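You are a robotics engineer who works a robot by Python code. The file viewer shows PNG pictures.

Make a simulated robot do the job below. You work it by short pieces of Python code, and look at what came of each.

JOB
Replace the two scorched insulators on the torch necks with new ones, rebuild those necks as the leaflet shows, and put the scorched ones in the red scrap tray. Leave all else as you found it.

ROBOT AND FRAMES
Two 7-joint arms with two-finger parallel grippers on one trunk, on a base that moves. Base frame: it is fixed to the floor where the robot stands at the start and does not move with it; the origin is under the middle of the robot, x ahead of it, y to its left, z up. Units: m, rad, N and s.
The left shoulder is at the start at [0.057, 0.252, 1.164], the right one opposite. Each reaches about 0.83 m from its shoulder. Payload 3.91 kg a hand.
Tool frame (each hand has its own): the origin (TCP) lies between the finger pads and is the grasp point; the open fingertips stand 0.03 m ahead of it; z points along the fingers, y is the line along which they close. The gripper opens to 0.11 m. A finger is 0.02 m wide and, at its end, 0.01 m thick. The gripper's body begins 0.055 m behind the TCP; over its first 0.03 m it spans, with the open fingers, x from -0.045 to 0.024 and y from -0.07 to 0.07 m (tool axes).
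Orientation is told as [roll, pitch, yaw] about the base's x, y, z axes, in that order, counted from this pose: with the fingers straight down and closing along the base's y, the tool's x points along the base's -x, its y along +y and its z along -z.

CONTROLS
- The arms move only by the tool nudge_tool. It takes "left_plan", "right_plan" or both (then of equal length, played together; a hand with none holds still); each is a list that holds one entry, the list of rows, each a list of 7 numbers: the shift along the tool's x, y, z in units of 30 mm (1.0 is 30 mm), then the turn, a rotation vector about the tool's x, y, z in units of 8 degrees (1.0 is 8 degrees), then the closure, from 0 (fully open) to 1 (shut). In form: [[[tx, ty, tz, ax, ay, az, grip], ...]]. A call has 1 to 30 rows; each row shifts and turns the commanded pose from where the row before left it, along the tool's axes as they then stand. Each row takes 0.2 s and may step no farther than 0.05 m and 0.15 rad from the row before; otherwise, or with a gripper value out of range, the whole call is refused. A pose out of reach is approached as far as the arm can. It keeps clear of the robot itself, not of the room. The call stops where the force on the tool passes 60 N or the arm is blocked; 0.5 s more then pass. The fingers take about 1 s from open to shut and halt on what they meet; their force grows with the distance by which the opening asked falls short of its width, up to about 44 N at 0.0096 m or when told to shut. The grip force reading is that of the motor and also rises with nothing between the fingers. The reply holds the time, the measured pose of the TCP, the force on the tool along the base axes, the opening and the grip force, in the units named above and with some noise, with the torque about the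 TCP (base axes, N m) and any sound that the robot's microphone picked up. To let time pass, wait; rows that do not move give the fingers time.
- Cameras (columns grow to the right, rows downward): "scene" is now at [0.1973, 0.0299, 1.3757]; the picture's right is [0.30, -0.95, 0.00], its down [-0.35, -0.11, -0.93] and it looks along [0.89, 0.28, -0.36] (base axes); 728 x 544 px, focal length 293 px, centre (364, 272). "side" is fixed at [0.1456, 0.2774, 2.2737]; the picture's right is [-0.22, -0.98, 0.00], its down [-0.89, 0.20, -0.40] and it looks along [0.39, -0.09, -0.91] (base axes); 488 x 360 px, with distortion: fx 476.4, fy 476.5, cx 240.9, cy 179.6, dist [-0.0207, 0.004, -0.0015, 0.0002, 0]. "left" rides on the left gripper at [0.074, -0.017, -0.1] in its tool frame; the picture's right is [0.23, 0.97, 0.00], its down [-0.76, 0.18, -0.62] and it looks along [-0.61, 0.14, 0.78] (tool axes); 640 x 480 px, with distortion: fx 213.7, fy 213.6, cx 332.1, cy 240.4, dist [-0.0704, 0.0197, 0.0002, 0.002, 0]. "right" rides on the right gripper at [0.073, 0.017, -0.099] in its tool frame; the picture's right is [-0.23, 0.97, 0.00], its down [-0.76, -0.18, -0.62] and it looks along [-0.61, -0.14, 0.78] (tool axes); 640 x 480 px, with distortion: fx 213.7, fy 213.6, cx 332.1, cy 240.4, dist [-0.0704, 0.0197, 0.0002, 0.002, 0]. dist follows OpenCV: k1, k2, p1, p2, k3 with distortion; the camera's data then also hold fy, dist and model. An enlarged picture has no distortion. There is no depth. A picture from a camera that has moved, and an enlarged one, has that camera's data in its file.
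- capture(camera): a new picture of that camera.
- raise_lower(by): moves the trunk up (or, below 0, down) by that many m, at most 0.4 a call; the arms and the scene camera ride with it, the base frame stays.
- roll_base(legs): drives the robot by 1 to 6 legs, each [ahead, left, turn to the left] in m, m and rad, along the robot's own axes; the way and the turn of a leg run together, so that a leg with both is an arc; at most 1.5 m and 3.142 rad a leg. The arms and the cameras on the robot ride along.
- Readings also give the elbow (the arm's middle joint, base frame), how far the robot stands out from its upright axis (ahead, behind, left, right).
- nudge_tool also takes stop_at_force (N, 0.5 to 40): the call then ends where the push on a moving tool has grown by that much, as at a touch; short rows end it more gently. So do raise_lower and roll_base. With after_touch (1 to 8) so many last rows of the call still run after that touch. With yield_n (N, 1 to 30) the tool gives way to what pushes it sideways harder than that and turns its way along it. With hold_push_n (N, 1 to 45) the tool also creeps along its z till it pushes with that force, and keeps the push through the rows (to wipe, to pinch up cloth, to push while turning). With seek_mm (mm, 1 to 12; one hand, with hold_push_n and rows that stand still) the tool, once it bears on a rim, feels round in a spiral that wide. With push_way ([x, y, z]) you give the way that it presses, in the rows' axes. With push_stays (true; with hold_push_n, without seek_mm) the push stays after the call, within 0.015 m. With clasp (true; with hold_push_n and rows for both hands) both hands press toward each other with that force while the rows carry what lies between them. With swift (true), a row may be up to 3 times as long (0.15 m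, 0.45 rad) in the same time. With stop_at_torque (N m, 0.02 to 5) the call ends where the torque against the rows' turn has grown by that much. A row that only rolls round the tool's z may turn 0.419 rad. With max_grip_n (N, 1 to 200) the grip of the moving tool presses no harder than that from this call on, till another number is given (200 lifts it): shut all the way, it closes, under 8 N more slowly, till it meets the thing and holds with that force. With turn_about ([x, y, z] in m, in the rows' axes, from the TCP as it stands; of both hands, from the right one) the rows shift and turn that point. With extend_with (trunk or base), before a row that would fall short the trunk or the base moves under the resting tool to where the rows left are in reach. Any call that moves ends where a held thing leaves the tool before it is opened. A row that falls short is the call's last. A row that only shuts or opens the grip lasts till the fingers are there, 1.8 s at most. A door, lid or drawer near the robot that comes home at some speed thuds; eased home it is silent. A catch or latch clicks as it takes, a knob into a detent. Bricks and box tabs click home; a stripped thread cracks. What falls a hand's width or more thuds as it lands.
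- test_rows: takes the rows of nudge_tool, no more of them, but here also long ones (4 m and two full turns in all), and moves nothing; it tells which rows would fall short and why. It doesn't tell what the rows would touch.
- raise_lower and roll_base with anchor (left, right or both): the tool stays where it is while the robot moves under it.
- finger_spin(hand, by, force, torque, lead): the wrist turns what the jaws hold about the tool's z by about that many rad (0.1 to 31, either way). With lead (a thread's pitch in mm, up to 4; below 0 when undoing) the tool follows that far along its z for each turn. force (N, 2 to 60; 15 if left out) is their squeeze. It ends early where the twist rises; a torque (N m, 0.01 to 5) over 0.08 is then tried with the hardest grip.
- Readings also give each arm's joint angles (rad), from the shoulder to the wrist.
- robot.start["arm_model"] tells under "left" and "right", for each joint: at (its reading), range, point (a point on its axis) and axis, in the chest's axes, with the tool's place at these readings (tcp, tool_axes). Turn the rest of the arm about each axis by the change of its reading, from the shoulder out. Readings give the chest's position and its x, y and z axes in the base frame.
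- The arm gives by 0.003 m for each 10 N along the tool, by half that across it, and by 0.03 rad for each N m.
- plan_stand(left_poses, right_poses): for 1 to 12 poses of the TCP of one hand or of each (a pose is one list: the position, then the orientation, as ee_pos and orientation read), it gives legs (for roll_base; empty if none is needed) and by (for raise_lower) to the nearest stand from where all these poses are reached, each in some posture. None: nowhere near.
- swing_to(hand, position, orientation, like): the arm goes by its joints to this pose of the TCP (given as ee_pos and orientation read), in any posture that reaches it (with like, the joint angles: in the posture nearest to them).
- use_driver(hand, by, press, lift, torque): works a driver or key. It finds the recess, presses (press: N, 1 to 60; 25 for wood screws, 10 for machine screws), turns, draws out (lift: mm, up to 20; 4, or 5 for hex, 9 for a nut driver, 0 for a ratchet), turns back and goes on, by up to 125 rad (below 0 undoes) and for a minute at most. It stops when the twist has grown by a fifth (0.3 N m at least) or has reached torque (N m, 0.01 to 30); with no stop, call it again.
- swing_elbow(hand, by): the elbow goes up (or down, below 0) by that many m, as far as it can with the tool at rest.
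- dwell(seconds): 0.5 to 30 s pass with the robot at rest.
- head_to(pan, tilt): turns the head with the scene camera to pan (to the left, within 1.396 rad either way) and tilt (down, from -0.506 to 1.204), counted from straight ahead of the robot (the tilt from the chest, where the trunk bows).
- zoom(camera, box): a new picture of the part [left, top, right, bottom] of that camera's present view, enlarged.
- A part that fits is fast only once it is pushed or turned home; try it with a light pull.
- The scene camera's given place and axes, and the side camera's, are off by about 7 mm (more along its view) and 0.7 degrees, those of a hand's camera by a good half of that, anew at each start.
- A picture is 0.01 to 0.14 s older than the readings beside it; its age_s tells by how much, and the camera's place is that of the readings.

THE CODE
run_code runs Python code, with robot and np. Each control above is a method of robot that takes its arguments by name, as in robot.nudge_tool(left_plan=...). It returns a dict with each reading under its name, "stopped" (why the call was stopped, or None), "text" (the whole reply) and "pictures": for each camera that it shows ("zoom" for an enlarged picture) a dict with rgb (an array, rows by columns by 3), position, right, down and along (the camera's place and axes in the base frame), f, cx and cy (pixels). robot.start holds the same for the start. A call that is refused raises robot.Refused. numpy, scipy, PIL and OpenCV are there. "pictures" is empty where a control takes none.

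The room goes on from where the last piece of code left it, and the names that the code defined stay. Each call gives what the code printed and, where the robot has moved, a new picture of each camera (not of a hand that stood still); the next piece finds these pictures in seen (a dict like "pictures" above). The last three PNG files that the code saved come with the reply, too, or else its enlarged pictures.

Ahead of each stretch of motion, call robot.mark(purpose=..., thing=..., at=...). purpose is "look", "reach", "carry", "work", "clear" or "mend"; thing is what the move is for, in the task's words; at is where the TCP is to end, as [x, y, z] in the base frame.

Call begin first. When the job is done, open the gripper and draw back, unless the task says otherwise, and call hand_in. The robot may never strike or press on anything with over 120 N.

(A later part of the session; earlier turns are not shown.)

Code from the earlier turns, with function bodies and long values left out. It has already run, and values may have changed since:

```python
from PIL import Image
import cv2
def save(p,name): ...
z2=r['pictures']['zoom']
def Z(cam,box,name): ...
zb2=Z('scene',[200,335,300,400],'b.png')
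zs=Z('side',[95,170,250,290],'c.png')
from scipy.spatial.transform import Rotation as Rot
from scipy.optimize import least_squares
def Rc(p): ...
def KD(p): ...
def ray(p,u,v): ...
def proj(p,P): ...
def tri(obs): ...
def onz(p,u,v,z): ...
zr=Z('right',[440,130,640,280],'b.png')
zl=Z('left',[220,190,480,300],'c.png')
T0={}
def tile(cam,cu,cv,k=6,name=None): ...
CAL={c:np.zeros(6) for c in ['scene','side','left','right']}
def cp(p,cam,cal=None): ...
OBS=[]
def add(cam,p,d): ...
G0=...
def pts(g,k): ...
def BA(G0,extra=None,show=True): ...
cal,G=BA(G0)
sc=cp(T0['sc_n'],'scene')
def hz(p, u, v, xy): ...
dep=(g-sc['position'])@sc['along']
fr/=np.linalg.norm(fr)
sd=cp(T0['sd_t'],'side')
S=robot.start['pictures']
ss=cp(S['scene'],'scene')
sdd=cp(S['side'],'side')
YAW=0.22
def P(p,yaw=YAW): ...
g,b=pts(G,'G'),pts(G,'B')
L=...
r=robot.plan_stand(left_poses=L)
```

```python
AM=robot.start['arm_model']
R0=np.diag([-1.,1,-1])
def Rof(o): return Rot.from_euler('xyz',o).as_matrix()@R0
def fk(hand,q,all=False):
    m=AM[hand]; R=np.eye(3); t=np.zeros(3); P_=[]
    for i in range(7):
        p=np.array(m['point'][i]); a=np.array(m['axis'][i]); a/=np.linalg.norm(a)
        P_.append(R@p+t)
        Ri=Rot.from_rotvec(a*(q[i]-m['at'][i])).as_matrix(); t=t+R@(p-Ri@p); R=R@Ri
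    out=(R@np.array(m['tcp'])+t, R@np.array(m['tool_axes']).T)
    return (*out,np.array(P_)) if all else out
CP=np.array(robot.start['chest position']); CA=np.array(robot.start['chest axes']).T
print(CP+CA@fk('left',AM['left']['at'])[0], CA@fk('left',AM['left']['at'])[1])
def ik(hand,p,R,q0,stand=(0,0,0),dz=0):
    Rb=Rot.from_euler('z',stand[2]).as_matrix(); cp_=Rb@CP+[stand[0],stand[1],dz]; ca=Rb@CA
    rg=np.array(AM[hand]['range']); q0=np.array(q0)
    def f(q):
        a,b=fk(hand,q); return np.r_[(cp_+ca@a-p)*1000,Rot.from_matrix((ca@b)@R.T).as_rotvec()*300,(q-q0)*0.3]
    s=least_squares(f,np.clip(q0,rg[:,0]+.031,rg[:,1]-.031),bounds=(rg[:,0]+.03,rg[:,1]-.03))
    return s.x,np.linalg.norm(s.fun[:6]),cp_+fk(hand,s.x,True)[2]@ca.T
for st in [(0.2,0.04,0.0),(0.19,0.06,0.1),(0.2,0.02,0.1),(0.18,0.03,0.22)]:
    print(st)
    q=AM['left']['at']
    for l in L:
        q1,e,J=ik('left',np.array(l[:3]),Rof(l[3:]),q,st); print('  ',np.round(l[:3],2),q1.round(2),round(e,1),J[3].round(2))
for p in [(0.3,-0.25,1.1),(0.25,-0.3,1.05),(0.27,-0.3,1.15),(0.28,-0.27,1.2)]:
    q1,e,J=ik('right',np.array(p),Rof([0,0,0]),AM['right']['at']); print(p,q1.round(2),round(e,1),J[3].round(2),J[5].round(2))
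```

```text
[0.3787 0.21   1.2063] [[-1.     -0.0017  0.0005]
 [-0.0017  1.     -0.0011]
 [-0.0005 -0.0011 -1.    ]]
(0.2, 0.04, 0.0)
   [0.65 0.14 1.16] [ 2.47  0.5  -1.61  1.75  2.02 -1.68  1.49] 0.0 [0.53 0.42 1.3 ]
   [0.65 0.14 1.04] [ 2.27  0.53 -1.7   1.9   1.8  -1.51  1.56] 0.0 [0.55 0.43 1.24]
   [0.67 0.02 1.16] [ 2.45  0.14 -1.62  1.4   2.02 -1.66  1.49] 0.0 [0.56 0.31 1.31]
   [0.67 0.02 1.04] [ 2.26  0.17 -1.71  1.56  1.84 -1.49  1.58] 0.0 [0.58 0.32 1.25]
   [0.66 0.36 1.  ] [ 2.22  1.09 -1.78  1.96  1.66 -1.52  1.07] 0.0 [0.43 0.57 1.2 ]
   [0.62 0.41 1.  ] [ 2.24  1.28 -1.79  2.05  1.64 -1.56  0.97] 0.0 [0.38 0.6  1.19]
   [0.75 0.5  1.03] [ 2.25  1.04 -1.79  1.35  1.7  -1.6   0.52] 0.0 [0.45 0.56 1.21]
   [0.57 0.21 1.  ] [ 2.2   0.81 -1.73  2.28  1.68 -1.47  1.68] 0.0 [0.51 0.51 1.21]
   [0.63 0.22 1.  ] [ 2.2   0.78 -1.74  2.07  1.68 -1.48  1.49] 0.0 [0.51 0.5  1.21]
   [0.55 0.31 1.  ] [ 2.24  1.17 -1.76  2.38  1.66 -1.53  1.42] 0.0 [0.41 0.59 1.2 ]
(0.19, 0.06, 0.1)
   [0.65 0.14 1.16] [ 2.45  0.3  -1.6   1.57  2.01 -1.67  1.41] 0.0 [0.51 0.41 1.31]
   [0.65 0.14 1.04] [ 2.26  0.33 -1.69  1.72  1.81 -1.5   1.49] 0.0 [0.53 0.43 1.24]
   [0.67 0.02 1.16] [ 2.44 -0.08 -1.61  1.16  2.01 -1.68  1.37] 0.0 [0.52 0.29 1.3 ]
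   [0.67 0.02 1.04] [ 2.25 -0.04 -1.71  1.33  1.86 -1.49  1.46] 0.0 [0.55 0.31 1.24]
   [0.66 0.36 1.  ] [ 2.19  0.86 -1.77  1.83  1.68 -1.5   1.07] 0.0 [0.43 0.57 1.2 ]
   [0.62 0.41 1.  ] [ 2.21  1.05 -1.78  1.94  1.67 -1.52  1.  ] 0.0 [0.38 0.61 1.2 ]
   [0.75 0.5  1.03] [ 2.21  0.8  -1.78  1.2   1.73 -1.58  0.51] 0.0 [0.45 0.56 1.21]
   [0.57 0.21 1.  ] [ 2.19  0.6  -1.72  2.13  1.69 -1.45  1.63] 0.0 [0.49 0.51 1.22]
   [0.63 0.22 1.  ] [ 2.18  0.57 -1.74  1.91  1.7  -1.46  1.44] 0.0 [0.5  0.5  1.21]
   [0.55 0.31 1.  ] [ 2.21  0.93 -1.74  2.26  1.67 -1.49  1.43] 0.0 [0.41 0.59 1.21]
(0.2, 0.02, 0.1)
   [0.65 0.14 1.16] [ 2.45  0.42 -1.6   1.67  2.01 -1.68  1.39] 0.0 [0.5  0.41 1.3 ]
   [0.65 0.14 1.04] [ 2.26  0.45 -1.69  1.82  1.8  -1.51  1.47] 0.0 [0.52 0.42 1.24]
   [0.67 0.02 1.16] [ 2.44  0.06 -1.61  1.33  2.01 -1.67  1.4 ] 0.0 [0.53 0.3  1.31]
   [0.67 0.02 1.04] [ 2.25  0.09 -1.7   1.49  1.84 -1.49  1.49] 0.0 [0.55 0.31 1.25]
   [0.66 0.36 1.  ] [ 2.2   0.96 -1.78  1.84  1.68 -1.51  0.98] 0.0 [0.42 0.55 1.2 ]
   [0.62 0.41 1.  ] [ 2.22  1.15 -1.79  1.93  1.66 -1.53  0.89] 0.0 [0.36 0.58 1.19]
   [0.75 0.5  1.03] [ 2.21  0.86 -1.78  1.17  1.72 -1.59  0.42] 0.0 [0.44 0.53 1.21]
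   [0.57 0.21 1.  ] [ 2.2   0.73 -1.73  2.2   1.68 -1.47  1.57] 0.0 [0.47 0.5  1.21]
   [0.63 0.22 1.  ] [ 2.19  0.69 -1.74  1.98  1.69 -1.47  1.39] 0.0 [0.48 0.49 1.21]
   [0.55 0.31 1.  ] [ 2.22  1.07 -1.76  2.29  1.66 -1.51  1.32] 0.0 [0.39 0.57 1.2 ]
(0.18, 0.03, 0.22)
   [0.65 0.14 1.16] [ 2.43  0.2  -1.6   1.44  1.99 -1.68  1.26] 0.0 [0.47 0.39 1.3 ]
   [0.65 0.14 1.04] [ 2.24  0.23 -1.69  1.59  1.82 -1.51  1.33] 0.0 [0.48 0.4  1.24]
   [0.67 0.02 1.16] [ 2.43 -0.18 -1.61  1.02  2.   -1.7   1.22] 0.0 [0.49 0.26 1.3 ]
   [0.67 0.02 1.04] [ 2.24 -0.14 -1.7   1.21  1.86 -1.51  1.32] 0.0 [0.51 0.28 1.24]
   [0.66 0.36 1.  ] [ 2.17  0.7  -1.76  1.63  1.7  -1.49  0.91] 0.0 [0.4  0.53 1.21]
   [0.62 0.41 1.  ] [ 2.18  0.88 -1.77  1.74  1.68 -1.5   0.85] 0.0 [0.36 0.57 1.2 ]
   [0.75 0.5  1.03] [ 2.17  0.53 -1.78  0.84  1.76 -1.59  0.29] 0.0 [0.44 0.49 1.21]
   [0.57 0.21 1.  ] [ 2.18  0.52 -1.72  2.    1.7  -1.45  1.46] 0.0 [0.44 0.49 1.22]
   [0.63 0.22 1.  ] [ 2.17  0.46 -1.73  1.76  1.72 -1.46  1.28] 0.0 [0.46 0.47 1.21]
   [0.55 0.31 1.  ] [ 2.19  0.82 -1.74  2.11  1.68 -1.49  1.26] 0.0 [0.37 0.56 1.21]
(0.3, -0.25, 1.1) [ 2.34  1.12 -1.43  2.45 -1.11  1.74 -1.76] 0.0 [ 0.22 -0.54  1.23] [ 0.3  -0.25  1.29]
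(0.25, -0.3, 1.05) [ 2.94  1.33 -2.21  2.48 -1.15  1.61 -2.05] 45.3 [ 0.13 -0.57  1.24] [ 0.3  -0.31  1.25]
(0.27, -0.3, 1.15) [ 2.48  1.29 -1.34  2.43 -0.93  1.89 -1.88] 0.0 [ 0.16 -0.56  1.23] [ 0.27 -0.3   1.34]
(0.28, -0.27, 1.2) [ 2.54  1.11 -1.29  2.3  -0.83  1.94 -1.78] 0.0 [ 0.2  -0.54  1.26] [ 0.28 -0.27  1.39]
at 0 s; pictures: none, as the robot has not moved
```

```python
ST={'r':robot.start}
def upd(r):
    if 'left_ee_pos' in r: ST['r']=r
    return r
def pose(h='left'):
    r=ST['r']; return np.array(r[h+'_ee_pos'],float),Rof(r[h+'_orientation'])
GAP={'left':0.11,'right':0.11}
def c_of(gap): return float(np.clip(1-gap/0.11,0,1))
def curve(W,rad):
    W=[np.array(w,float) for w in W]; out=[W[0]]
    for i in range(1,len(W)-1):
        a,b,c=W[i-1],W[i],W[i+1]; la,lc=np.linalg.norm(a-b),np.linalg.norm(c-b)
        rr=rad[i-1] if hasattr(rad,'__len__') else rad
        ra=min(rr,la*(1 if i==1 else .5)); rc=min(rr,lc*(1 if i==len(W)-2 else .5))
        A=b+(a-b)/la*ra; C=b+(c-b)/lc*rc
        out+=[(1-t)**2*A+2*t*(1-t)*b+t*t*C for t in np.linspace(0,1,15)]
    out.append(W[-1]); out=np.array(out)
    s=np.r_[0,np.cumsum(np.linalg.norm(np.diff(out,axis=0),axis=1))]
    return out,s
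def path(h,W,R1=None,gap=None,v=0.16,rad=0.03,n=None,gwin=(0,0.7),rwin=(0,0.9),start=None):
    p0,Ra=start or pose(h); R1=Ra if R1 is None else R1
    C,s=curve([p0]+list(W),rad); rv=Rot.from_matrix(Ra.T@R1).as_rotvec()
    if n is None: n=int(np.ceil(max(2,s[-1]/(v*0.2)*1.3+1,np.linalg.norm(rv)/0.14*1.5/(rwin[1]-rwin[0]))))
    n=min(n,30); T=np.arange(1,n+1)/n; a=0.23
    U=np.where(T<a,T*T/(2*a*(1-a)),np.where(T>1-a,1-(1-T)**2/(2*a*(1-a)),(T-a/2)/(1-a)))
    g0=GAP[h]; g1=g0 if gap is None else gap; out=[]
    for u in U:
        p=np.array([np.interp(u*s[-1],s,C[:,k]) for k in range(3)])
        w=np.clip((u-rwin[0])/(rwin[1]-rwin[0]),0,1); gg=np.clip((u-gwin[0])/(gwin[1]-gwin[0]),0,1)
        out.append((p,Ra@Rot.from_rotvec(rv*w).as_matrix(),g0+(g1-g0)*gg))
    return out
def rows(h,PS,start=None):
    p,R=start or pose(h); o=[]
    for q,Q,g in PS:
        o.append([*map(float,R.T@(q-p)/0.03),*map(float,Rot.from_matrix(R.T@Q).as_rotvec()/np.radians(8)),c_of(g)]); p,R=q,Q
    return o
def rep(r,h='left'):
    print('t',r['time_s'],'stop',r['stopped'],'pos',np.array(r[h+'_ee_pos']),'ori',np.array(r[h+'_orientation']),'F',r[h+'_wrist_force'],'M',r[h+'_moment'],'gap',r[h+'_finger_gap'],'gf',r[h+'_grip_force'])
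    known=('time_s','left_','right_','trunk travel','robot x','stands out','chest','head pan')
    for l in r['text'].split('\n'):
        if l.strip() and not l.startswith(known): print('  >>',l)
def run(PS,h='left',**kw):
    r=upd(robot.nudge_tool(**{h+'_plan':[rows(h,PS)]},**kw)); GAP[h]=PS[-1][2]; rep(r,h); return r
STAND=np.array([0.19,0.04,0])
def Rtilt(az,tilt,roll=0): return Rot.from_euler('z',az).as_matrix()@Rot.from_euler('y',-tilt).as_matrix()@R0@Rot.from_euler('z',roll).as_matrix()
for p,az,ti in [((0.52,-0.15,1.13),0.95,0.8),((0.53,-0.17,1.16),0.95,0.7),((0.54,-0.16,1.18),1.0,0.7),((0.54,-0.16,1.18),0.8,0.7)]:
    R=Rtilt(az,ti); q1,e,J=ik('right',np.array(p),R,AM['right']['at'],STAND)
    cam=np.array(p)+R@[0.073,0.017,-0.099]
    pc=dict(S['right']); pc['position']=cam; pc['right']=R@[-0.23,0.97,0]; pc['down']=R@[-0.76,-0.18,-0.62]; pc['along']=R@[-0.61,-0.14,0.78]
    print(p,az,ti,q1.round(2),round(e,1),'elbow',J[3].round(2),'wrist',J[5].round(2),'cam',cam.round(2),proj(pc,[[g[0],g[1],1.02],[g[0],g[1],1.12],[b[0],b[1],1.02],[b[0],b[1],1.12],pts(G,(1,1))]).round().tolist())
    PS=path('right',[np.array(p)-STAND],R); print(len(PS),robot.test_rows(right_plan=[rows('right',PS)])['text'])
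```

```text
(0.52, -0.15, 1.13) 0.95 0.8 [ 1.26  0.6  -0.02  2.48 -1.53  1.98 -2.76] 36.1 elbow [ 0.47 -0.4   1.  ] wrist [ 0.48 -0.27  1.28] cam [ 0.44 -0.24  1.15] [[379.0, 193.0], [389.0, 241.0], [330.0, 189.0], [340.0, 247.0], [411.0, 175.0]]
15 right hand would fall short: row 12, 13, 14 (row 12: joint 4 at its end (1 is at the shoulder); short by 0.016 m and 0.122 rad; the last pose is in reach with the trunk moved by -0.1 m; with extend_with the robot looks for a place from which the rows are in reach)
(0.53, -0.17, 1.16) 0.95 0.7 [ 1.38  0.71 -0.07  2.48 -1.41  1.98 -2.67] 3.6 elbow [ 0.47 -0.43  1.04] wrist [ 0.46 -0.27  1.31] cam [ 0.45 -0.26  1.19] [[388.0, 195.0], [398.0, 241.0], [342.0, 188.0], [351.0, 242.0], [418.0, 182.0]]
14 every row is in reach
(0.54, -0.16, 1.18) 1.0 0.7 [ 2.29  1.29 -1.21  2.42 -1.18  1.23 -2.89] 0.0 elbow [ 0.36 -0.52  1.21] wrist [ 0.47 -0.26  1.33] cam [ 0.46 -0.25  1.21] [[380.0, 186.0], [390.0, 231.0], [334.0, 176.0], [343.0, 229.0], [409.0, 176.0]]
15 every row is in reach
(0.54, -0.16, 1.18) 0.8 0.7 [ 2.33  1.27 -1.22  2.48 -1.3   1.27 -2.61] 0.0 elbow [ 0.36 -0.52  1.22] wrist [ 0.45 -0.25  1.33] cam [ 0.44 -0.23  1.21] [[411.0, 175.0], [423.0, 223.0], [359.0, 170.0], [370.0, 224.0], [446.0, 161.0]]
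13 every row is in reach
at 0 s; pictures: scene, side
```

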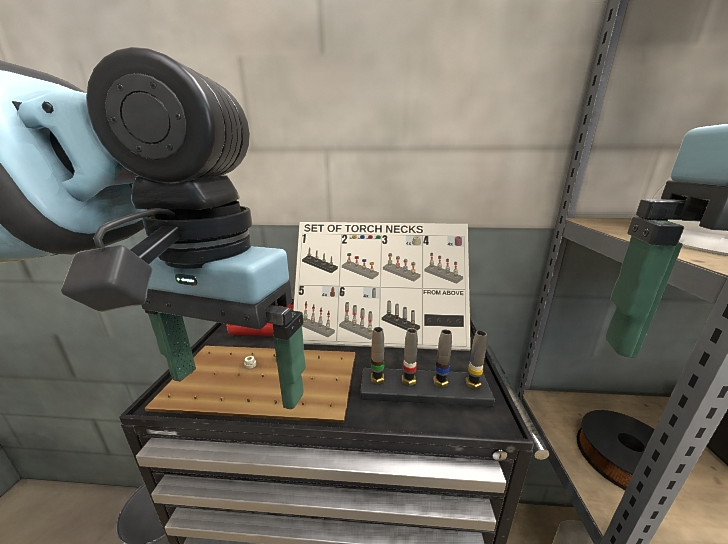

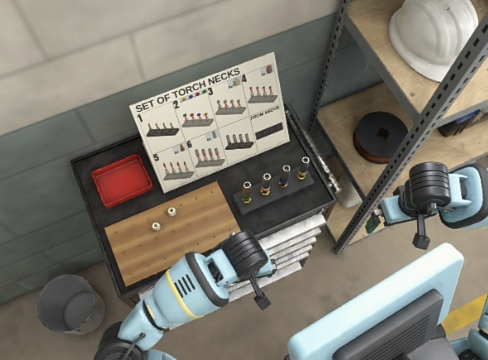

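```python
pr=np.array([0.535,-0.155,1.18]); RR=Rtilt(1.05,0.7)
PS=path('right',[pr-STAND],RR); t=robot.test_rows(right_plan=[rows('right',PS)])['text']; print(t)
if 'every row' in t:
    robot.mark(purpose='clear',thing='right hand, away from the shelf post and the torch necks',at=list(map(float,pr-STAND)))
    r=run(PS,'right'); print(r['right_elbow'],r['stands out'])
    robot.mark(purpose='reach',thing='torch necks on the cart',at=[0.568,0.251,1.207])
    r=upd(robot.roll_base(legs=[[0.19,0.04,0.0]])); print(r['text'])
    robot.mark(purpose='look',thing='torch necks and peg board',at=list(map(float,pose()[0])))
    r=upd(robot.head_to(pan=0.35,tilt=0.85)); print(r['head pan, tilt'])
```

```text
every row is in reach
t 3.4 stop None pos [ 0.344  -0.1951  1.1812] ori [ 0.001 -0.697  1.05 ] F [-0.7, 0.4, -0.1] M [0.0, 0.01, 0.03] gap 0.1099 gf 0.1
  >> right joints allow a turn about the tool's z of: [5.934, 0.0]
[0.1812, -0.5613, 1.2] [0.424, 0.28, 0.545, 0.631]
time_s: 5.5
left_ee_pos: [0.5611, 0.2509, 1.2066]
left_orientation: [-0.002, -0.001, 0.002]
left_wrist_force: [-0.9, -0.2, -0.3]
left_moment: [0.0, -0.02, 0.08]
left_finger_gap: 0.1101
left_grip_force: 0.0
left_joint angles: [2.566, 0.838, -1.503, 1.993, 2.14, -1.843, 1.25]
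left_elbow: [0.4438, 0.5198, 1.2987]
right_ee_pos: [0.5278, -0.1547, 1.181]
right_orientation: [0.0, -0.699, 1.051]
right_wrist_force: [0.1, -0.7, 0.2]
right_moment: [0.01, -0.02, 0.0]
right_finger_gap: 0.1099
right_grip_force: 0.0
right_joint angles: [2.143, 1.262, -1.051, 2.419, -1.168, 1.271, -2.918]
right_elbow: [0.3636, -0.521, 1.1959]
trunk travel left (down, up): [-0.425, 0.09]
robot x, y, heading: [0.1877, 0.0398, 0.001]
stands out: [0.424, 0.28, 0.545, 0.631]
chest position: [0.2223, 0.0396, 1.1715]
chest axes: [[0.913, 0.0014, -0.4079], [-0.0014, 1.0, 0.0001], [0.4079, 0.0005, 0.913]]
head pan, tilt: [0.302, 0.372]
[0.351, 0.848]
at 7 s; pictures: scene, right, left, side
```

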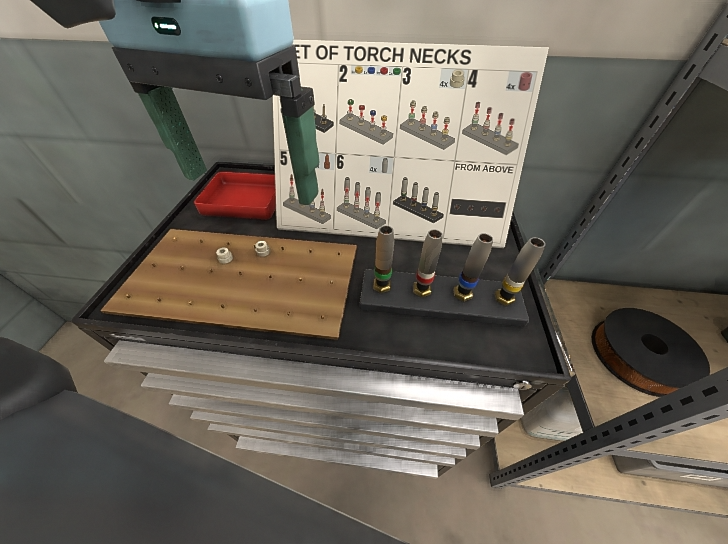

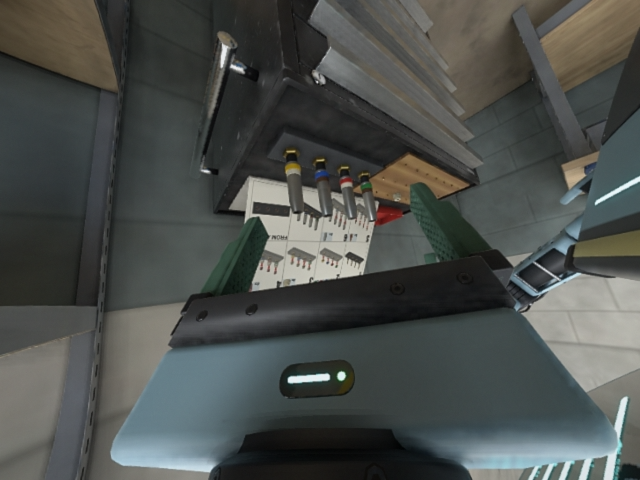

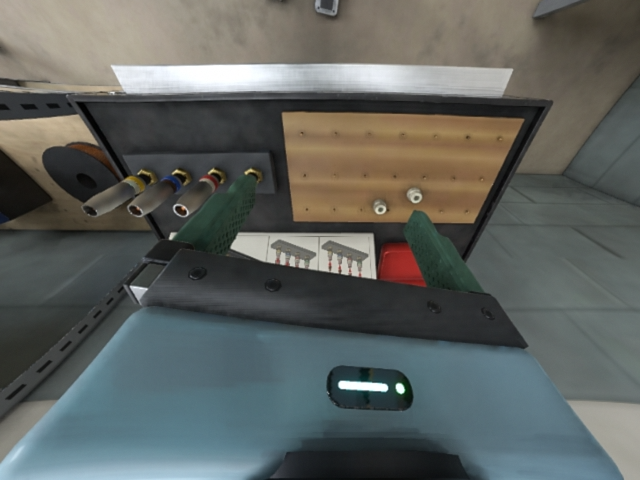

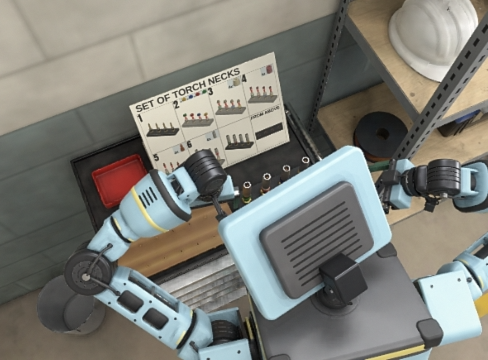

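```python
def mark_img(z,cam,name,extra=()):
    im=np.ascontiguousarray(np.asarray(z['rgb']).astype(np.uint8)).copy(); q=cp(z,cam)
    for P_ in extra:
        u,v=proj(q,np.array(P_,float))[0]
        if abs(u)<3000 and abs(v)<3000: cv2.drawMarker(im,(int(round(u-.5)),int(round(v-.5))),(255,0,255),cv2.MARKER_CROSS,7,1)
    Image.fromarray(im).save(name)
ALLK=[(i,j) for i in range(7) for j in range(3)]+['G','R','B','Y','IA','IB']
def pred(z,cam):
    H,W=z['rgb'].shape[:2]; q=cp(z,cam); o={}
    for k in ALLK:
        u,v=proj(q,pts(G,k))[0]
        if 0<u<W and 0<v<H: o[k]=(round(float(u),1),round(float(v),1))
    return o
T1={}
T1['sc_n']=tile('scene',435,262,5,'a.png');print(pred(T1['sc_n'],'scene'))
T1['sc_b']=tile('scene',280,282,5,'b.png');print(pred(T1['sc_b'],'scene'))
T1['r']=tile('right',345,190,5,'c.png');print(pred(T1['r'],'right'))
T1['l_b']=tile('left',360,170,4);T1['l_n']=tile('left',150,190,4)
```

```text
{'G': (117.4, 99.6), 'R': (361.9, 119.2), 'B': (613.4, 139.3)}
{(0, 0): (576.7, 431.1), (0, 1): (621.1, 259.3), (0, 2): (657.9, 116.5), (1, 0): (407.3, 413.3), (1, 1): (466.8, 244.7), (1, 2): (516.4, 104.3), (2, 0): (241.3, 395.9), (2, 1): (315.3, 230.3), (2, 2): (377.0, 92.2), (3, 0): (78.3, 378.8), (3, 1): (166.4, 216.2), (3, 2): (239.9, 80.4), (4, 1): (20.1, 202.3), (4, 2): (105.0, 68.7), 'IA': (270.8, 76.3), 'IB': (77.2, 110.8)}
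{(0, 0): (619.5, 117.4), (0, 1): (507.2, 185.1), (0, 2): (414.1, 241.3), (1, 1): (566.7, 204.2), (1, 2): (473.5, 255.9), (2, 1): (619.8, 221.2), (2, 2): (527.1, 269.1), (3, 2): (575.8, 281.1), (4, 2): (620.1, 292.0), 'G': (452.0, 391.2), 'R': (349.9, 378.8), 'B': (227.1, 363.8), 'Y': (76.8, 345.5), 'IA': (576.1, 290.0)}
at 7 s; pictures: a.png, b.png, c.png
```

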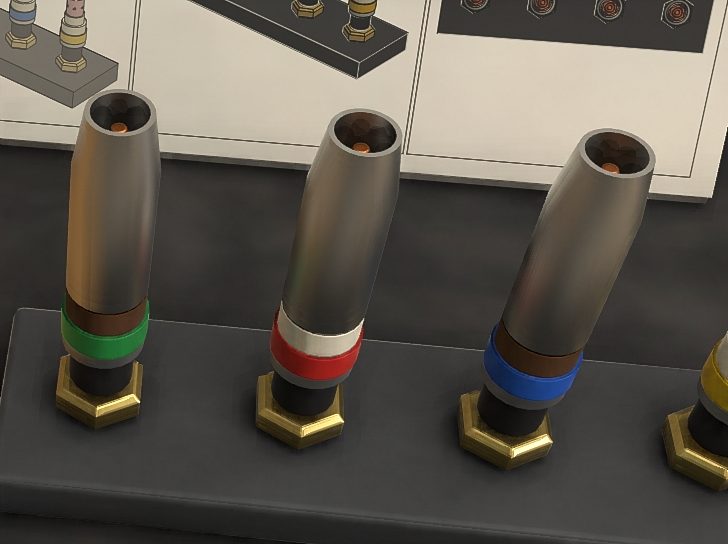

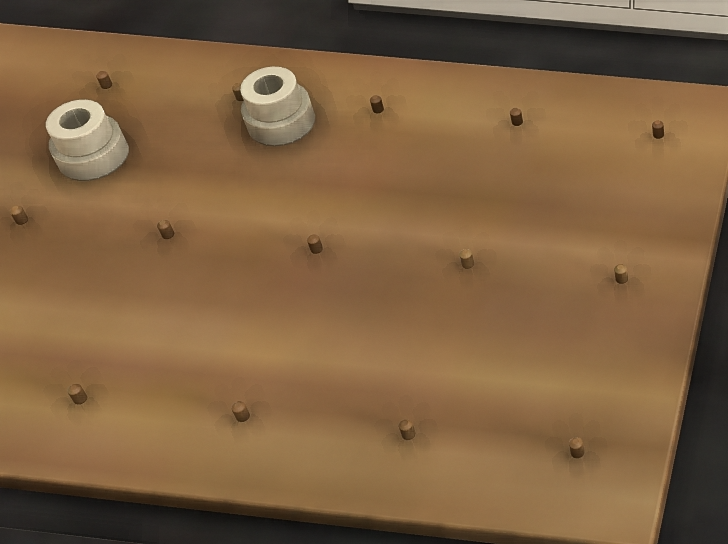

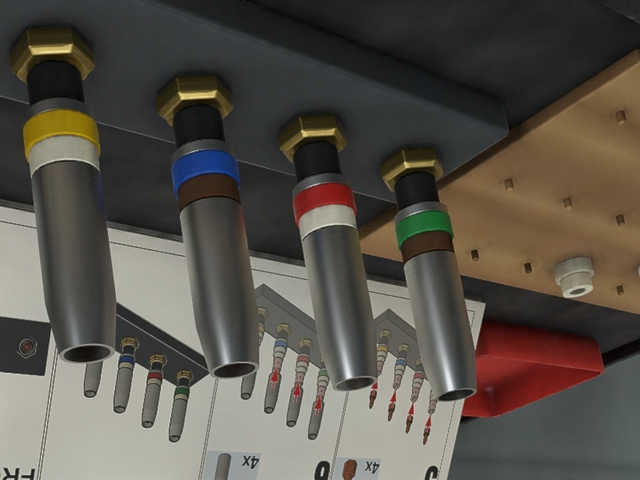

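```python
save(T1['l_b'],'a.png');print(pred(T1['l_b'],'left'));save(T1['l_n'],'b.png');print(pred(T1['l_n'],'left'))
T1['sc_i']=tile('scene',243,252,6,'c.png');print(pred(T1['sc_i'],'scene'))
```

```text
{(0, 0): (91.9, 105.0), (0, 1): (103.9, 272.2), (0, 2): (113.4, 404.5), (1, 0): (224.7, 106.5), (1, 1): (221.3, 273.3), (1, 2): (218.6, 405.5), (2, 0): (357.2, 108.0), (2, 1): (338.5, 274.5), (2, 2): (323.6, 406.4), (3, 0): (489.5, 109.6), (3, 1): (455.4, 275.7), (3, 2): (428.4, 407.4), (4, 0): (621.4, 111.1), (4, 1): (572.1, 276.9), (4, 2): (533.0, 408.3), (5, 2): (637.5, 409.2), 'IA': (397.5, 402.9), 'IB': (538.6, 356.1)}
{'G': (636.9, 323.7), 'R': (453.9, 321.7), 'B': (270.2, 319.7), 'Y': (85.9, 317.7)}
{(1, 1): (709.2, 419.1), (2, 1): (527.5, 401.8), (2, 2): (601.5, 236.3), (3, 1): (348.9, 384.9), (3, 2): (437.1, 222.1), (4, 1): (173.4, 368.3), (4, 2): (275.3, 208.1), (5, 1): (0.9, 351.9), (5, 2): (116.0, 194.3), 'IA': (474.1, 217.2), 'IB': (241.9, 258.6)}
at 7 s; pictures: a.png, b.png, c.png
```

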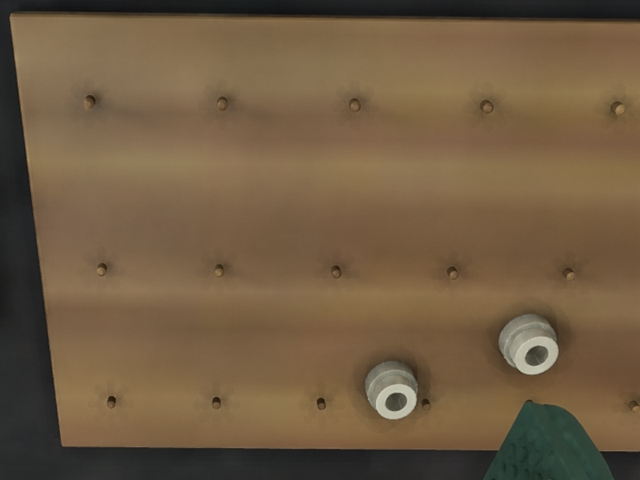

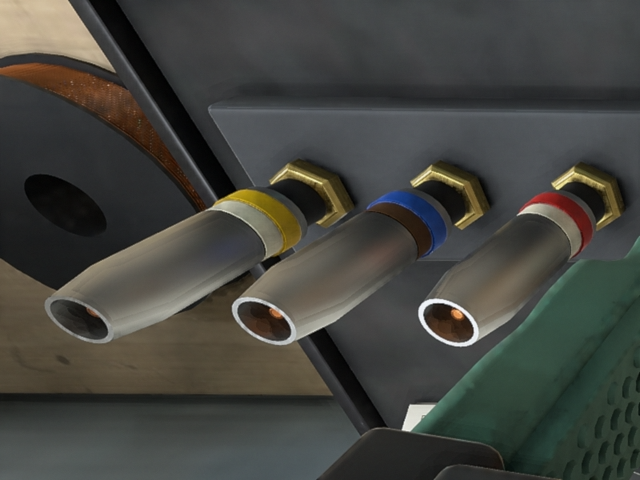

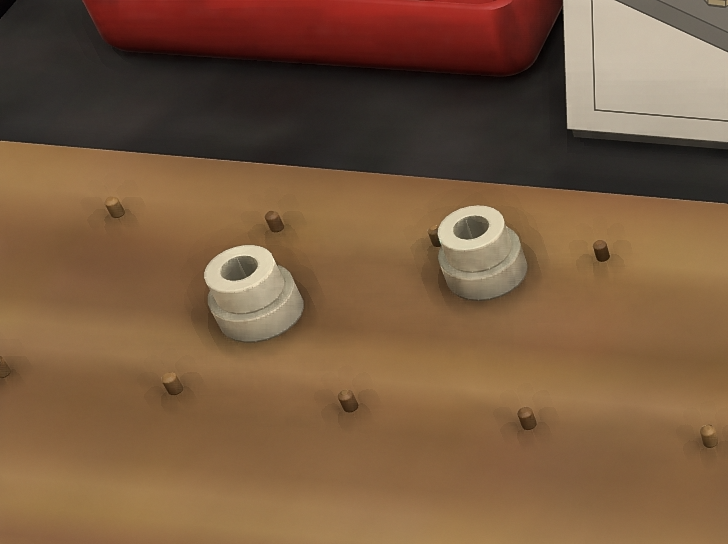

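```python
add('scene',T1['sc_n'],{'G':(120.5,113),'R':(366.5,132.5),'B':(618.5,153)})
add('scene',T1['sc_b'],{(0,0):(577,442),(1,0):(406.5,424.5),(2,0):(239.5,406),(3,0):(76.5,388),(0,1):(621.5,269.5),(1,1):(467,255),(2,1):(314,239.5),(3,1):(164.5,225),(4,1):(17,210.5),(0,2):(658,125),(1,2):(516,112.5),(2,2):(376,100),(4,2):(103,75.5),'IA':(268.5,85),'IB':(75,119)})
add('right',T1['r'],{'G':(456.5,394.5),'R':(355.5,383.5),'B':(234.5,370),'Y':(86.5,353.5),(0,0):(621.5,121),(0,1):(509,188),(0,2):(417,243),(1,1):(568,206),(1,2):(475,259),(2,2):(529,272),'IA':(577.5,292)})
del OBS[-7]  # peg (0,0) of that view is kept below
OBS[:]=[o for o in OBS if not(o[0]=='right' and o[2]==(0,2) and o[3][0]==417)]
add('left',T1['l_b'],{(0,0):(89,103.5),(1,0):(222,105),(2,0):(355,106.5),(3,0):(487.5,108),(4,0):(620,109.5),(0,1):(101,271),(1,1):(219,272.5),(2,1):(336.5,273.5),(3,1):(453.5,274.5),(4,1):(571,276),(0,2):(111,404),(1,2):(216,405),(2,2):(321.5,406),'IA':(396,402),'IB':(537,355)})
add('left',T1['l_n'],{'R':(448.5,322.5),'B':(264.5,320.5),'Y':(79,319)})
cal,G=BA(G); CAL.update(cal)
for k in ['G','B','IA','IB']: print(k,pts(G,k))
```

```text
scene [-0.0007 -0.0051  0.0061 -0.0004  0.0085  0.0069] [0.0011 0.0008 0.0007 0.0019 0.0014 0.0009]
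side [ 0.0019 -0.0022 -0.0063  0.0051  0.0059 -0.0019] [0.0035 0.0035 0.0025 0.0026 0.0026 0.0016]
left [-0.0011  0.0028 -0.0026 -0.0042 -0.0031  0.0056] [0.0013 0.0011 0.0008 0.0022 0.0019 0.0013]
right [-0.0013 -0.0001 -0.0078  0.0016  0.0055 -0.0032] [0.0012 0.0011 0.0013 0.0019 0.0019 0.0016]
peg [0.5691 0.2048 0.9719 0.2175 0.0502 0.065 ] [0.0007 0.0011 0.0011 0.0015 0.0001 0.0001]
neck [0.6443 0.1393 1.091  0.2164 0.0602] [0.0009 0.0011 0.001  0.0028 0.0002]
IA [0.6576 0.3594] [0.0009 0.0013]
IB [0.6215 0.4111] [0.0009 0.0014]
iz [0.9851] [0.0013]
rms 0.41998217579246944 []
G [0.6443 0.1393 1.091 ]
B [0.6701 0.0217 1.091 ]
IA [0.6576 0.3594 0.9851]
IB [0.6215 0.4111 0.9851]
at 7 s; pictures: none, as the robot has not moved
```

```python
YAW=0.217; RL=Rof([0,0,YAW]); Nn=np.array([np.cos(YAW),np.sin(YAW),0]); Tt=np.array([-np.sin(YAW),np.cos(YAW),0]); UP=np.array([0,0,1.])
def at(xy,z): return np.array([xy[0],xy[1],z],float)
def MK(purpose,thing,p): robot.mark(purpose=purpose,thing=thing,at=[round(float(x),4) for x in p])
g=pts(G,'G')
MK('reach','nozzle of the green torch neck',at(g,1.076))
r=run(path('left',[at(g,1.175),at(g,1.128)],RL,gap=0.044,rad=0.04))
print(r['left_joint angles'],r['chest position'])
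def tileP(cam,P_,k,name=None,marks=None):
    p=robot.capture(camera=cam)['pictures'][cam]; u,v=proj(cp(p,cam),np.array(P_,float))[0]
    z=tile(cam,u,v,k)
    if name: mark_img(z,cam,name,marks or [])
    return z
T2={}
T2['l']=tileP('left',at(g,1.085),2.5,'a.png');print(pred(T2['l'],'left'))
T2['r']=tileP('right',at(g,1.09),6,'b.png');print(pred(T2['r'],'right'))
T2['s']=tileP('scene',at(g,1.09),5,'c.png');print(pred(T2['s'],'scene'))
```

```text
t 9.0 stop None pos [0.6447 0.1405 1.1267] ori [0.004 0.001 0.214] F [-0.2, 0.8, 0.3] M [0.0, 0.03, 0.03] gap 0.0441 gf 0.0
  >> left joints allow a turn about the tool's z of: [4.538, -1.92]
[2.412, 0.49, -1.637, 1.745, 1.958, -1.641, 1.468] [0.2234, 0.0405, 1.1694]
{(0, 0): (529.5, 40.5), (0, 1): (470.6, 183.8), (0, 2): (427.2, 289.3), (1, 0): (631.9, 68.7), (1, 1): (559.4, 204.0), (1, 2): (505.6, 304.5), (2, 2): (580.5, 319.0), 'G': (321.9, 255.6), 'R': (116.5, 214.9)}
{(0, 2): (268.3, 60.6), (1, 1): (452.5, 16.5), (1, 2): (339.7, 78.2), (2, 1): (516.2, 37.0), (2, 2): (404.0, 94.1), (3, 1): (573.4, 55.4), (3, 2): (462.3, 108.5), (4, 1): (625.1, 72.1), (4, 2): (515.4, 121.6), (5, 2): (563.9, 133.6), (6, 2): (608.5, 144.6), 'G': (316.8, 244.8), 'R': (194.6, 230.4), 'B': (47.7, 213.0), 'IA': (463.0, 119.0), 'IB': (566.2, 116.4)}
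{(0, 1): (89.1, 528.0), (0, 2): (126.3, 383.3), 'G': (364.5, 268.9), 'R': (611.5, 289.3)}
at 9 s; pictures: scene, left, side, a.png, b.png, c.png
```

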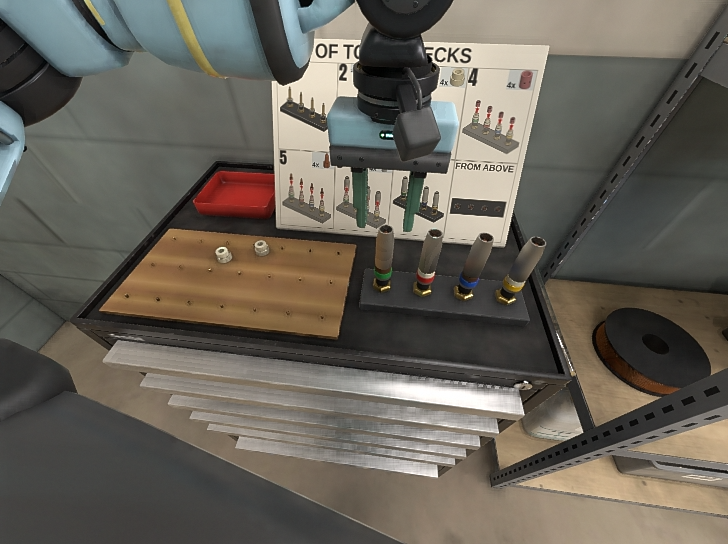

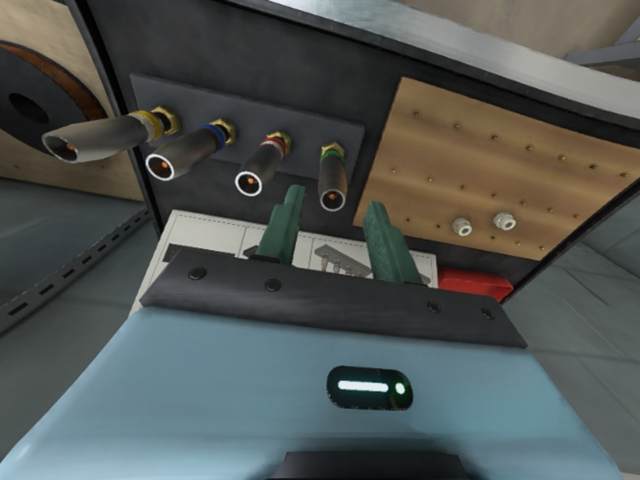

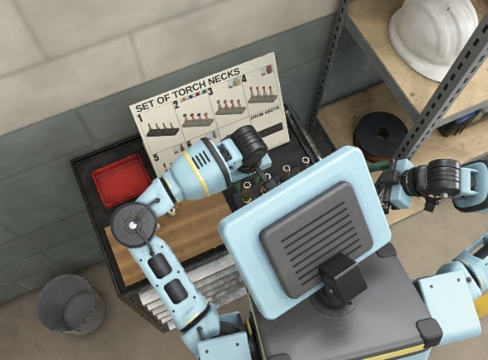

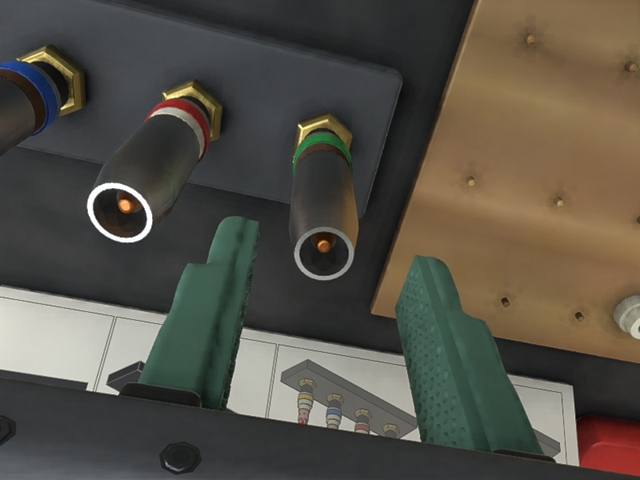

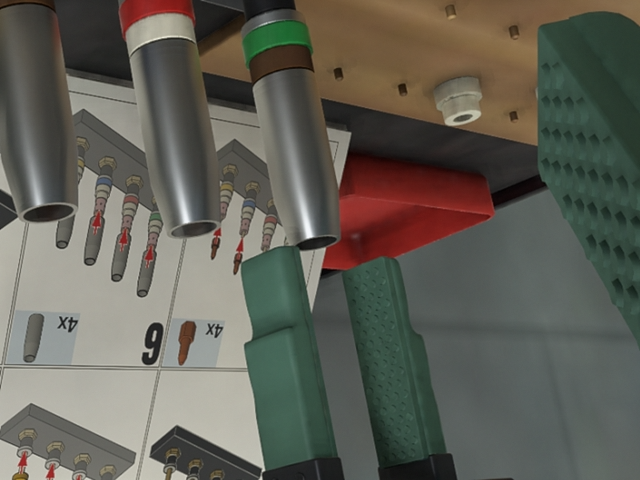

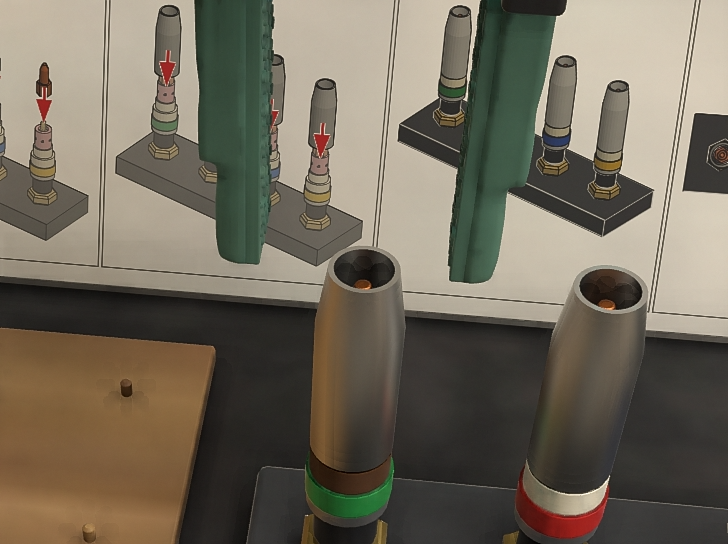

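```python
add('left',T2['l'],{'G':(324.3,253.7),'R':(120,212.8),(0,0):(531,39.5),(0,1):(471.5,183),(1,0):(632,68),(1,1):(560,203),(1,2):(505.5,303.5),(2,2):(580.5,317.5)})
add('right',T2['r'],{'G':(316.5,242.5),'R':(194,229.5),'B':(48.5,213),(1,1):(452,15),(1,2):(339,77),(2,1):(515.5,35),(2,2):(404,92),'IA':(462,117.5)})
add('scene',T2['s'],{'G':(364,269),'R':(611,289.5),(0,2):(126,383.5),(0,1):(89,528)})
cal,G=BA(G); CAL.update(cal); print(pts(G,'G'),pts(G,'B'))
def fingers(h='left'):
    p,R=pose(h); gp=ST['r'][h+'_finger_gap']
    return [p+R@[x,s*(gp/2+o),0.03] for s in(-1,1) for o in (0,0.01) for x in(-.01,.01)]+[p+R@[0,0,0.03],p]
T2['l2']=tileP('left',at(g,1.10),5,'a.png',fingers());mark_img(T2['r'],'right','b.png',fingers());mark_img(T2['s'],'scene','c.png',fingers())
```

```text
scene [-0.0002 -0.0052  0.0063 -0.0003  0.0086  0.0071] [0.001  0.0007 0.0007 0.0018 0.0013 0.0008]
side [ 0.002  -0.0021 -0.0055  0.0054  0.0061 -0.0015] [0.0035 0.0034 0.0022 0.0026 0.0026 0.0016]
left [-0.0026  0.0034 -0.0026 -0.0032 -0.0011  0.0069] [0.0009 0.0008 0.0007 0.0016 0.0013 0.001 ]
right [-0.0015 -0.0003 -0.0076  0.0004  0.0054 -0.0031] [0.0011 0.001  0.0012 0.0016 0.0018 0.0014]
peg [0.5693 0.2043 0.9722 0.2172 0.0502 0.065 ] [0.0006 0.0008 0.001  0.0013 0.0001 0.0001]
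neck [0.6443 0.1388 1.0912 0.2165 0.0601] [0.0007 0.0008 0.0009 0.0025 0.0002]
IA [0.6579 0.3589] [0.0007 0.001 ]
IB [0.6219 0.4106] [0.0008 0.0011]
iz [0.9852] [0.0012]
rms 0.4275936745443488 []
[0.6443 0.1388 1.0912] [0.6701 0.0214 1.0912]
at 9 s; pictures: a.png, b.png, c.png
```

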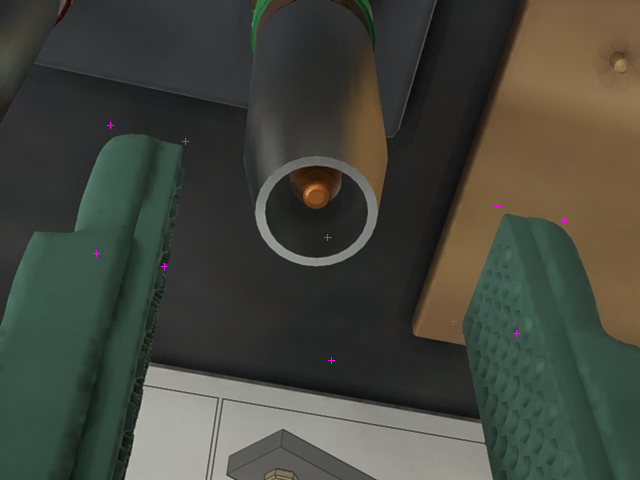

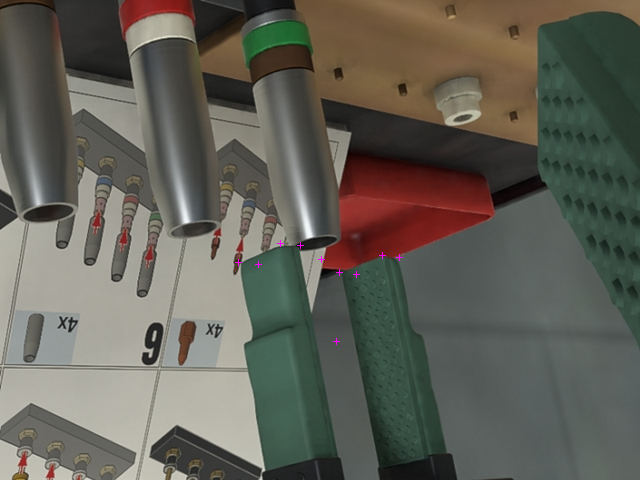

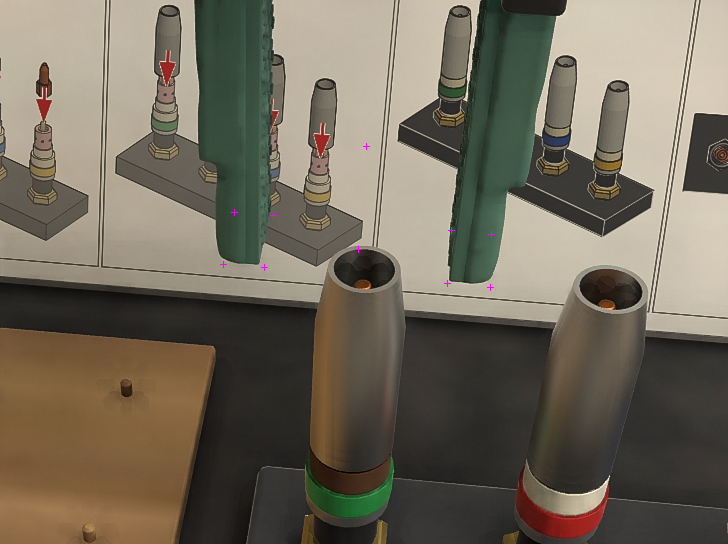

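```python
class FK_:
    def __init__(s,sy,sx): s.p,s.R=pose('left'); s.gap=ST['r']['left_finger_gap']; s.sy=sy; s.sx=sx
    def __repr__(s): return f'F{s.sy},{s.sx}'
_pts=pts
def pts(g,k):
    if isinstance(k,FK_):
        fx,oy,fz=g['fin']; return k.p+k.R@np.array([k.sx*fx,k.sy*(k.gap/2+oy),fz])
    return _pts(g,k)
G['fin']=[0.009,0.0008,0.03]
add('left',T2['l2'],{FK_(-1,1):(182,147),FK_(1,1):(507,214),FK_(1,-1):(464,322),'G':(316.5,211)})
add('right',T2['r'],{FK_(1,1):(384,256),FK_(1,-1):(344,274),FK_(-1,1):(299,246)})
add('scene',T2['s'],{FK_(1,1):(259,264),FK_(-1,1):(450,281)})
cal,G=BA(G); CAL.update(cal); g=pts(G,'G'); print(g,pts(G,'B'))
MK('reach','nozzle of the green torch neck',at(g,1.076))
r=run(path('left',[at(g,1.076)],RL,gap=0.034,v=0.1))
z=tileP('left',at(g,1.07),3,'a.png',fingers()+[g])
```

```text
scene [ 0.0003 -0.0049  0.0062  0.0003  0.0088  0.0071] [0.0005 0.0006 0.0007 0.0016 0.0012 0.0008]
side [ 0.0023 -0.0019 -0.0052  0.0056  0.0063 -0.0012] [0.0035 0.0034 0.0021 0.0026 0.0025 0.0015]
left [-0.0031  0.0031 -0.0029 -0.004  -0.0013  0.0069] [0.0002 0.0005 0.0007 0.001  0.001  0.001 ]
right [-0.0017 -0.0001 -0.0074  0.0008  0.0053 -0.0028] [0.0007 0.0009 0.0011 0.0016 0.0017 0.001 ]
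peg [0.5693 0.2037 0.9725 0.2171 0.0501 0.065 ] [0.0003 0.0002 0.0009 0.0013 0.0001 0.0001]
neck [0.6442 0.1381 1.0915 0.2165 0.06  ] [0.0003 0.0002 0.0008 0.0023 0.0001]
IA [0.658  0.3582] [0.0005 0.0006]
IB [0.622 0.41 ] [0.0006 0.0007]
iz [0.9855] [0.001]
fin [0.0094 0.0009 0.0296] [0.0001 0.0001 0.0009]
rms 0.4287535431004106 []
[0.6442 0.1381 1.0915] [0.67   0.0209 1.0915]
t 10.5 stop None pos [0.6435 0.1387 1.0769] ori [-0.003  0.002  0.219] F [-0.1, -0.2, -0.4] M [-0.01, 0.05, 0.02] gap 0.0342 gf 0.0
  >> left joints allow a turn about the tool's z of: [4.538, -1.571]
at 11 s; pictures: scene, left, side, a.png
```

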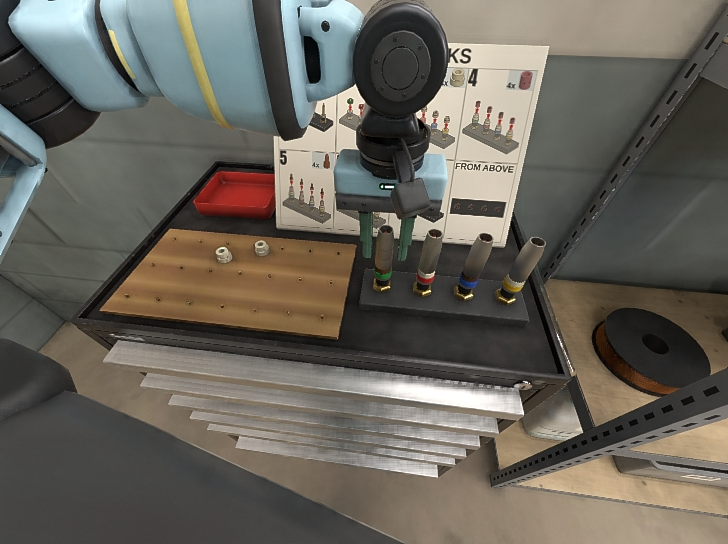

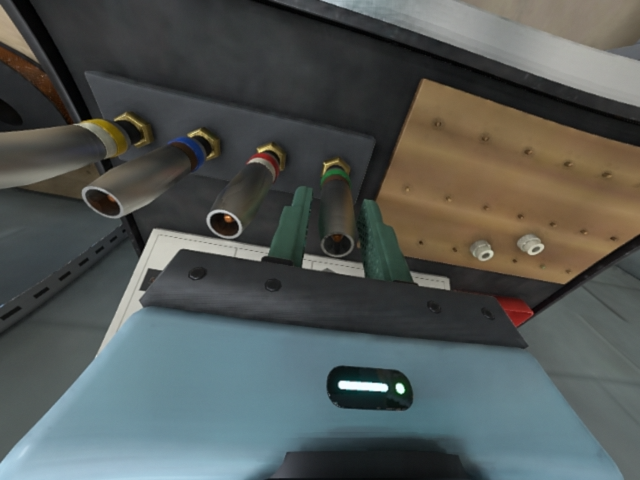

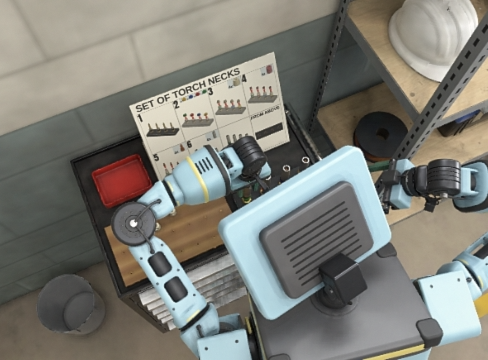

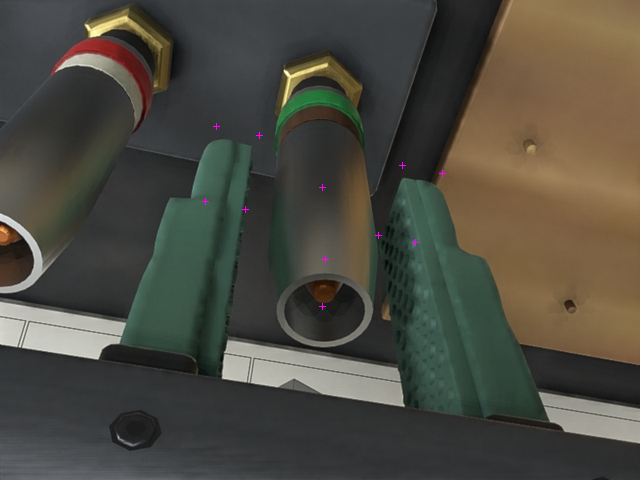

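```python
r=robot.capture(camera='left'); print(r.keys()); print(r['text'])
p,R=pose()
for z_ in (z,r['pictures']['left'],T2['l2'],seen['left']):
    print(np.array(z_['position']),R.T@(z_['position']-p),(Rc(z_)@R).round(4).tolist(),z_.get('age_s'))
p0=np.array(robot.start['left_ee_pos']);R_=Rof(robot.start['left_orientation']);print(R_.T@(S['left']['position']-p0),Rc(S['left'])@R_)
print(robot.test_rows(left_plan=[[[0,0,0,0,0,0,c_of(0.034)]]]))
```

```text
dict_keys(['stopped', 'text', 'taken', 'pictures'])
taken
[0.5767 0.1069 1.1768] [ 0.0723 -0.0168 -0.0997] [[0.2272, 0.9738, 0.0007], [-0.7607, 0.1779, -0.6243], [-0.6081, 0.1414, 0.7812]] 0.026
[0.5767 0.1069 1.1768] [ 0.0723 -0.0168 -0.0997] [[0.2272, 0.9738, 0.0007], [-0.7607, 0.1779, -0.6243], [-0.6081, 0.1414, 0.7812]] 0.026
[0.5763 0.108  1.2254] [ 0.0726 -0.0158 -0.1483] [[0.223, 0.9748, -0.008], [-0.762, 0.1692, -0.625], [-0.6079, 0.1455, 0.7806]] 0.048
[0.5767 0.1069 1.1768] [ 0.0723 -0.0168 -0.0997] [[0.2272, 0.9738, 0.0007], [-0.7607, 0.1779, -0.6243], [-0.6081, 0.1414, 0.7812]] 0.026
[ 0.0745 -0.0171 -0.1   ] [[ 0.2291  0.9734 -0.0005]
 [-0.76    0.1785 -0.6249]
 [-0.6082  0.1436  0.7807]]
{'stopped': None, 'text': 'every row is in reach', 'every row is in reach': '', 'pictures': {}}
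at 11 s; pictures: scene, side
```

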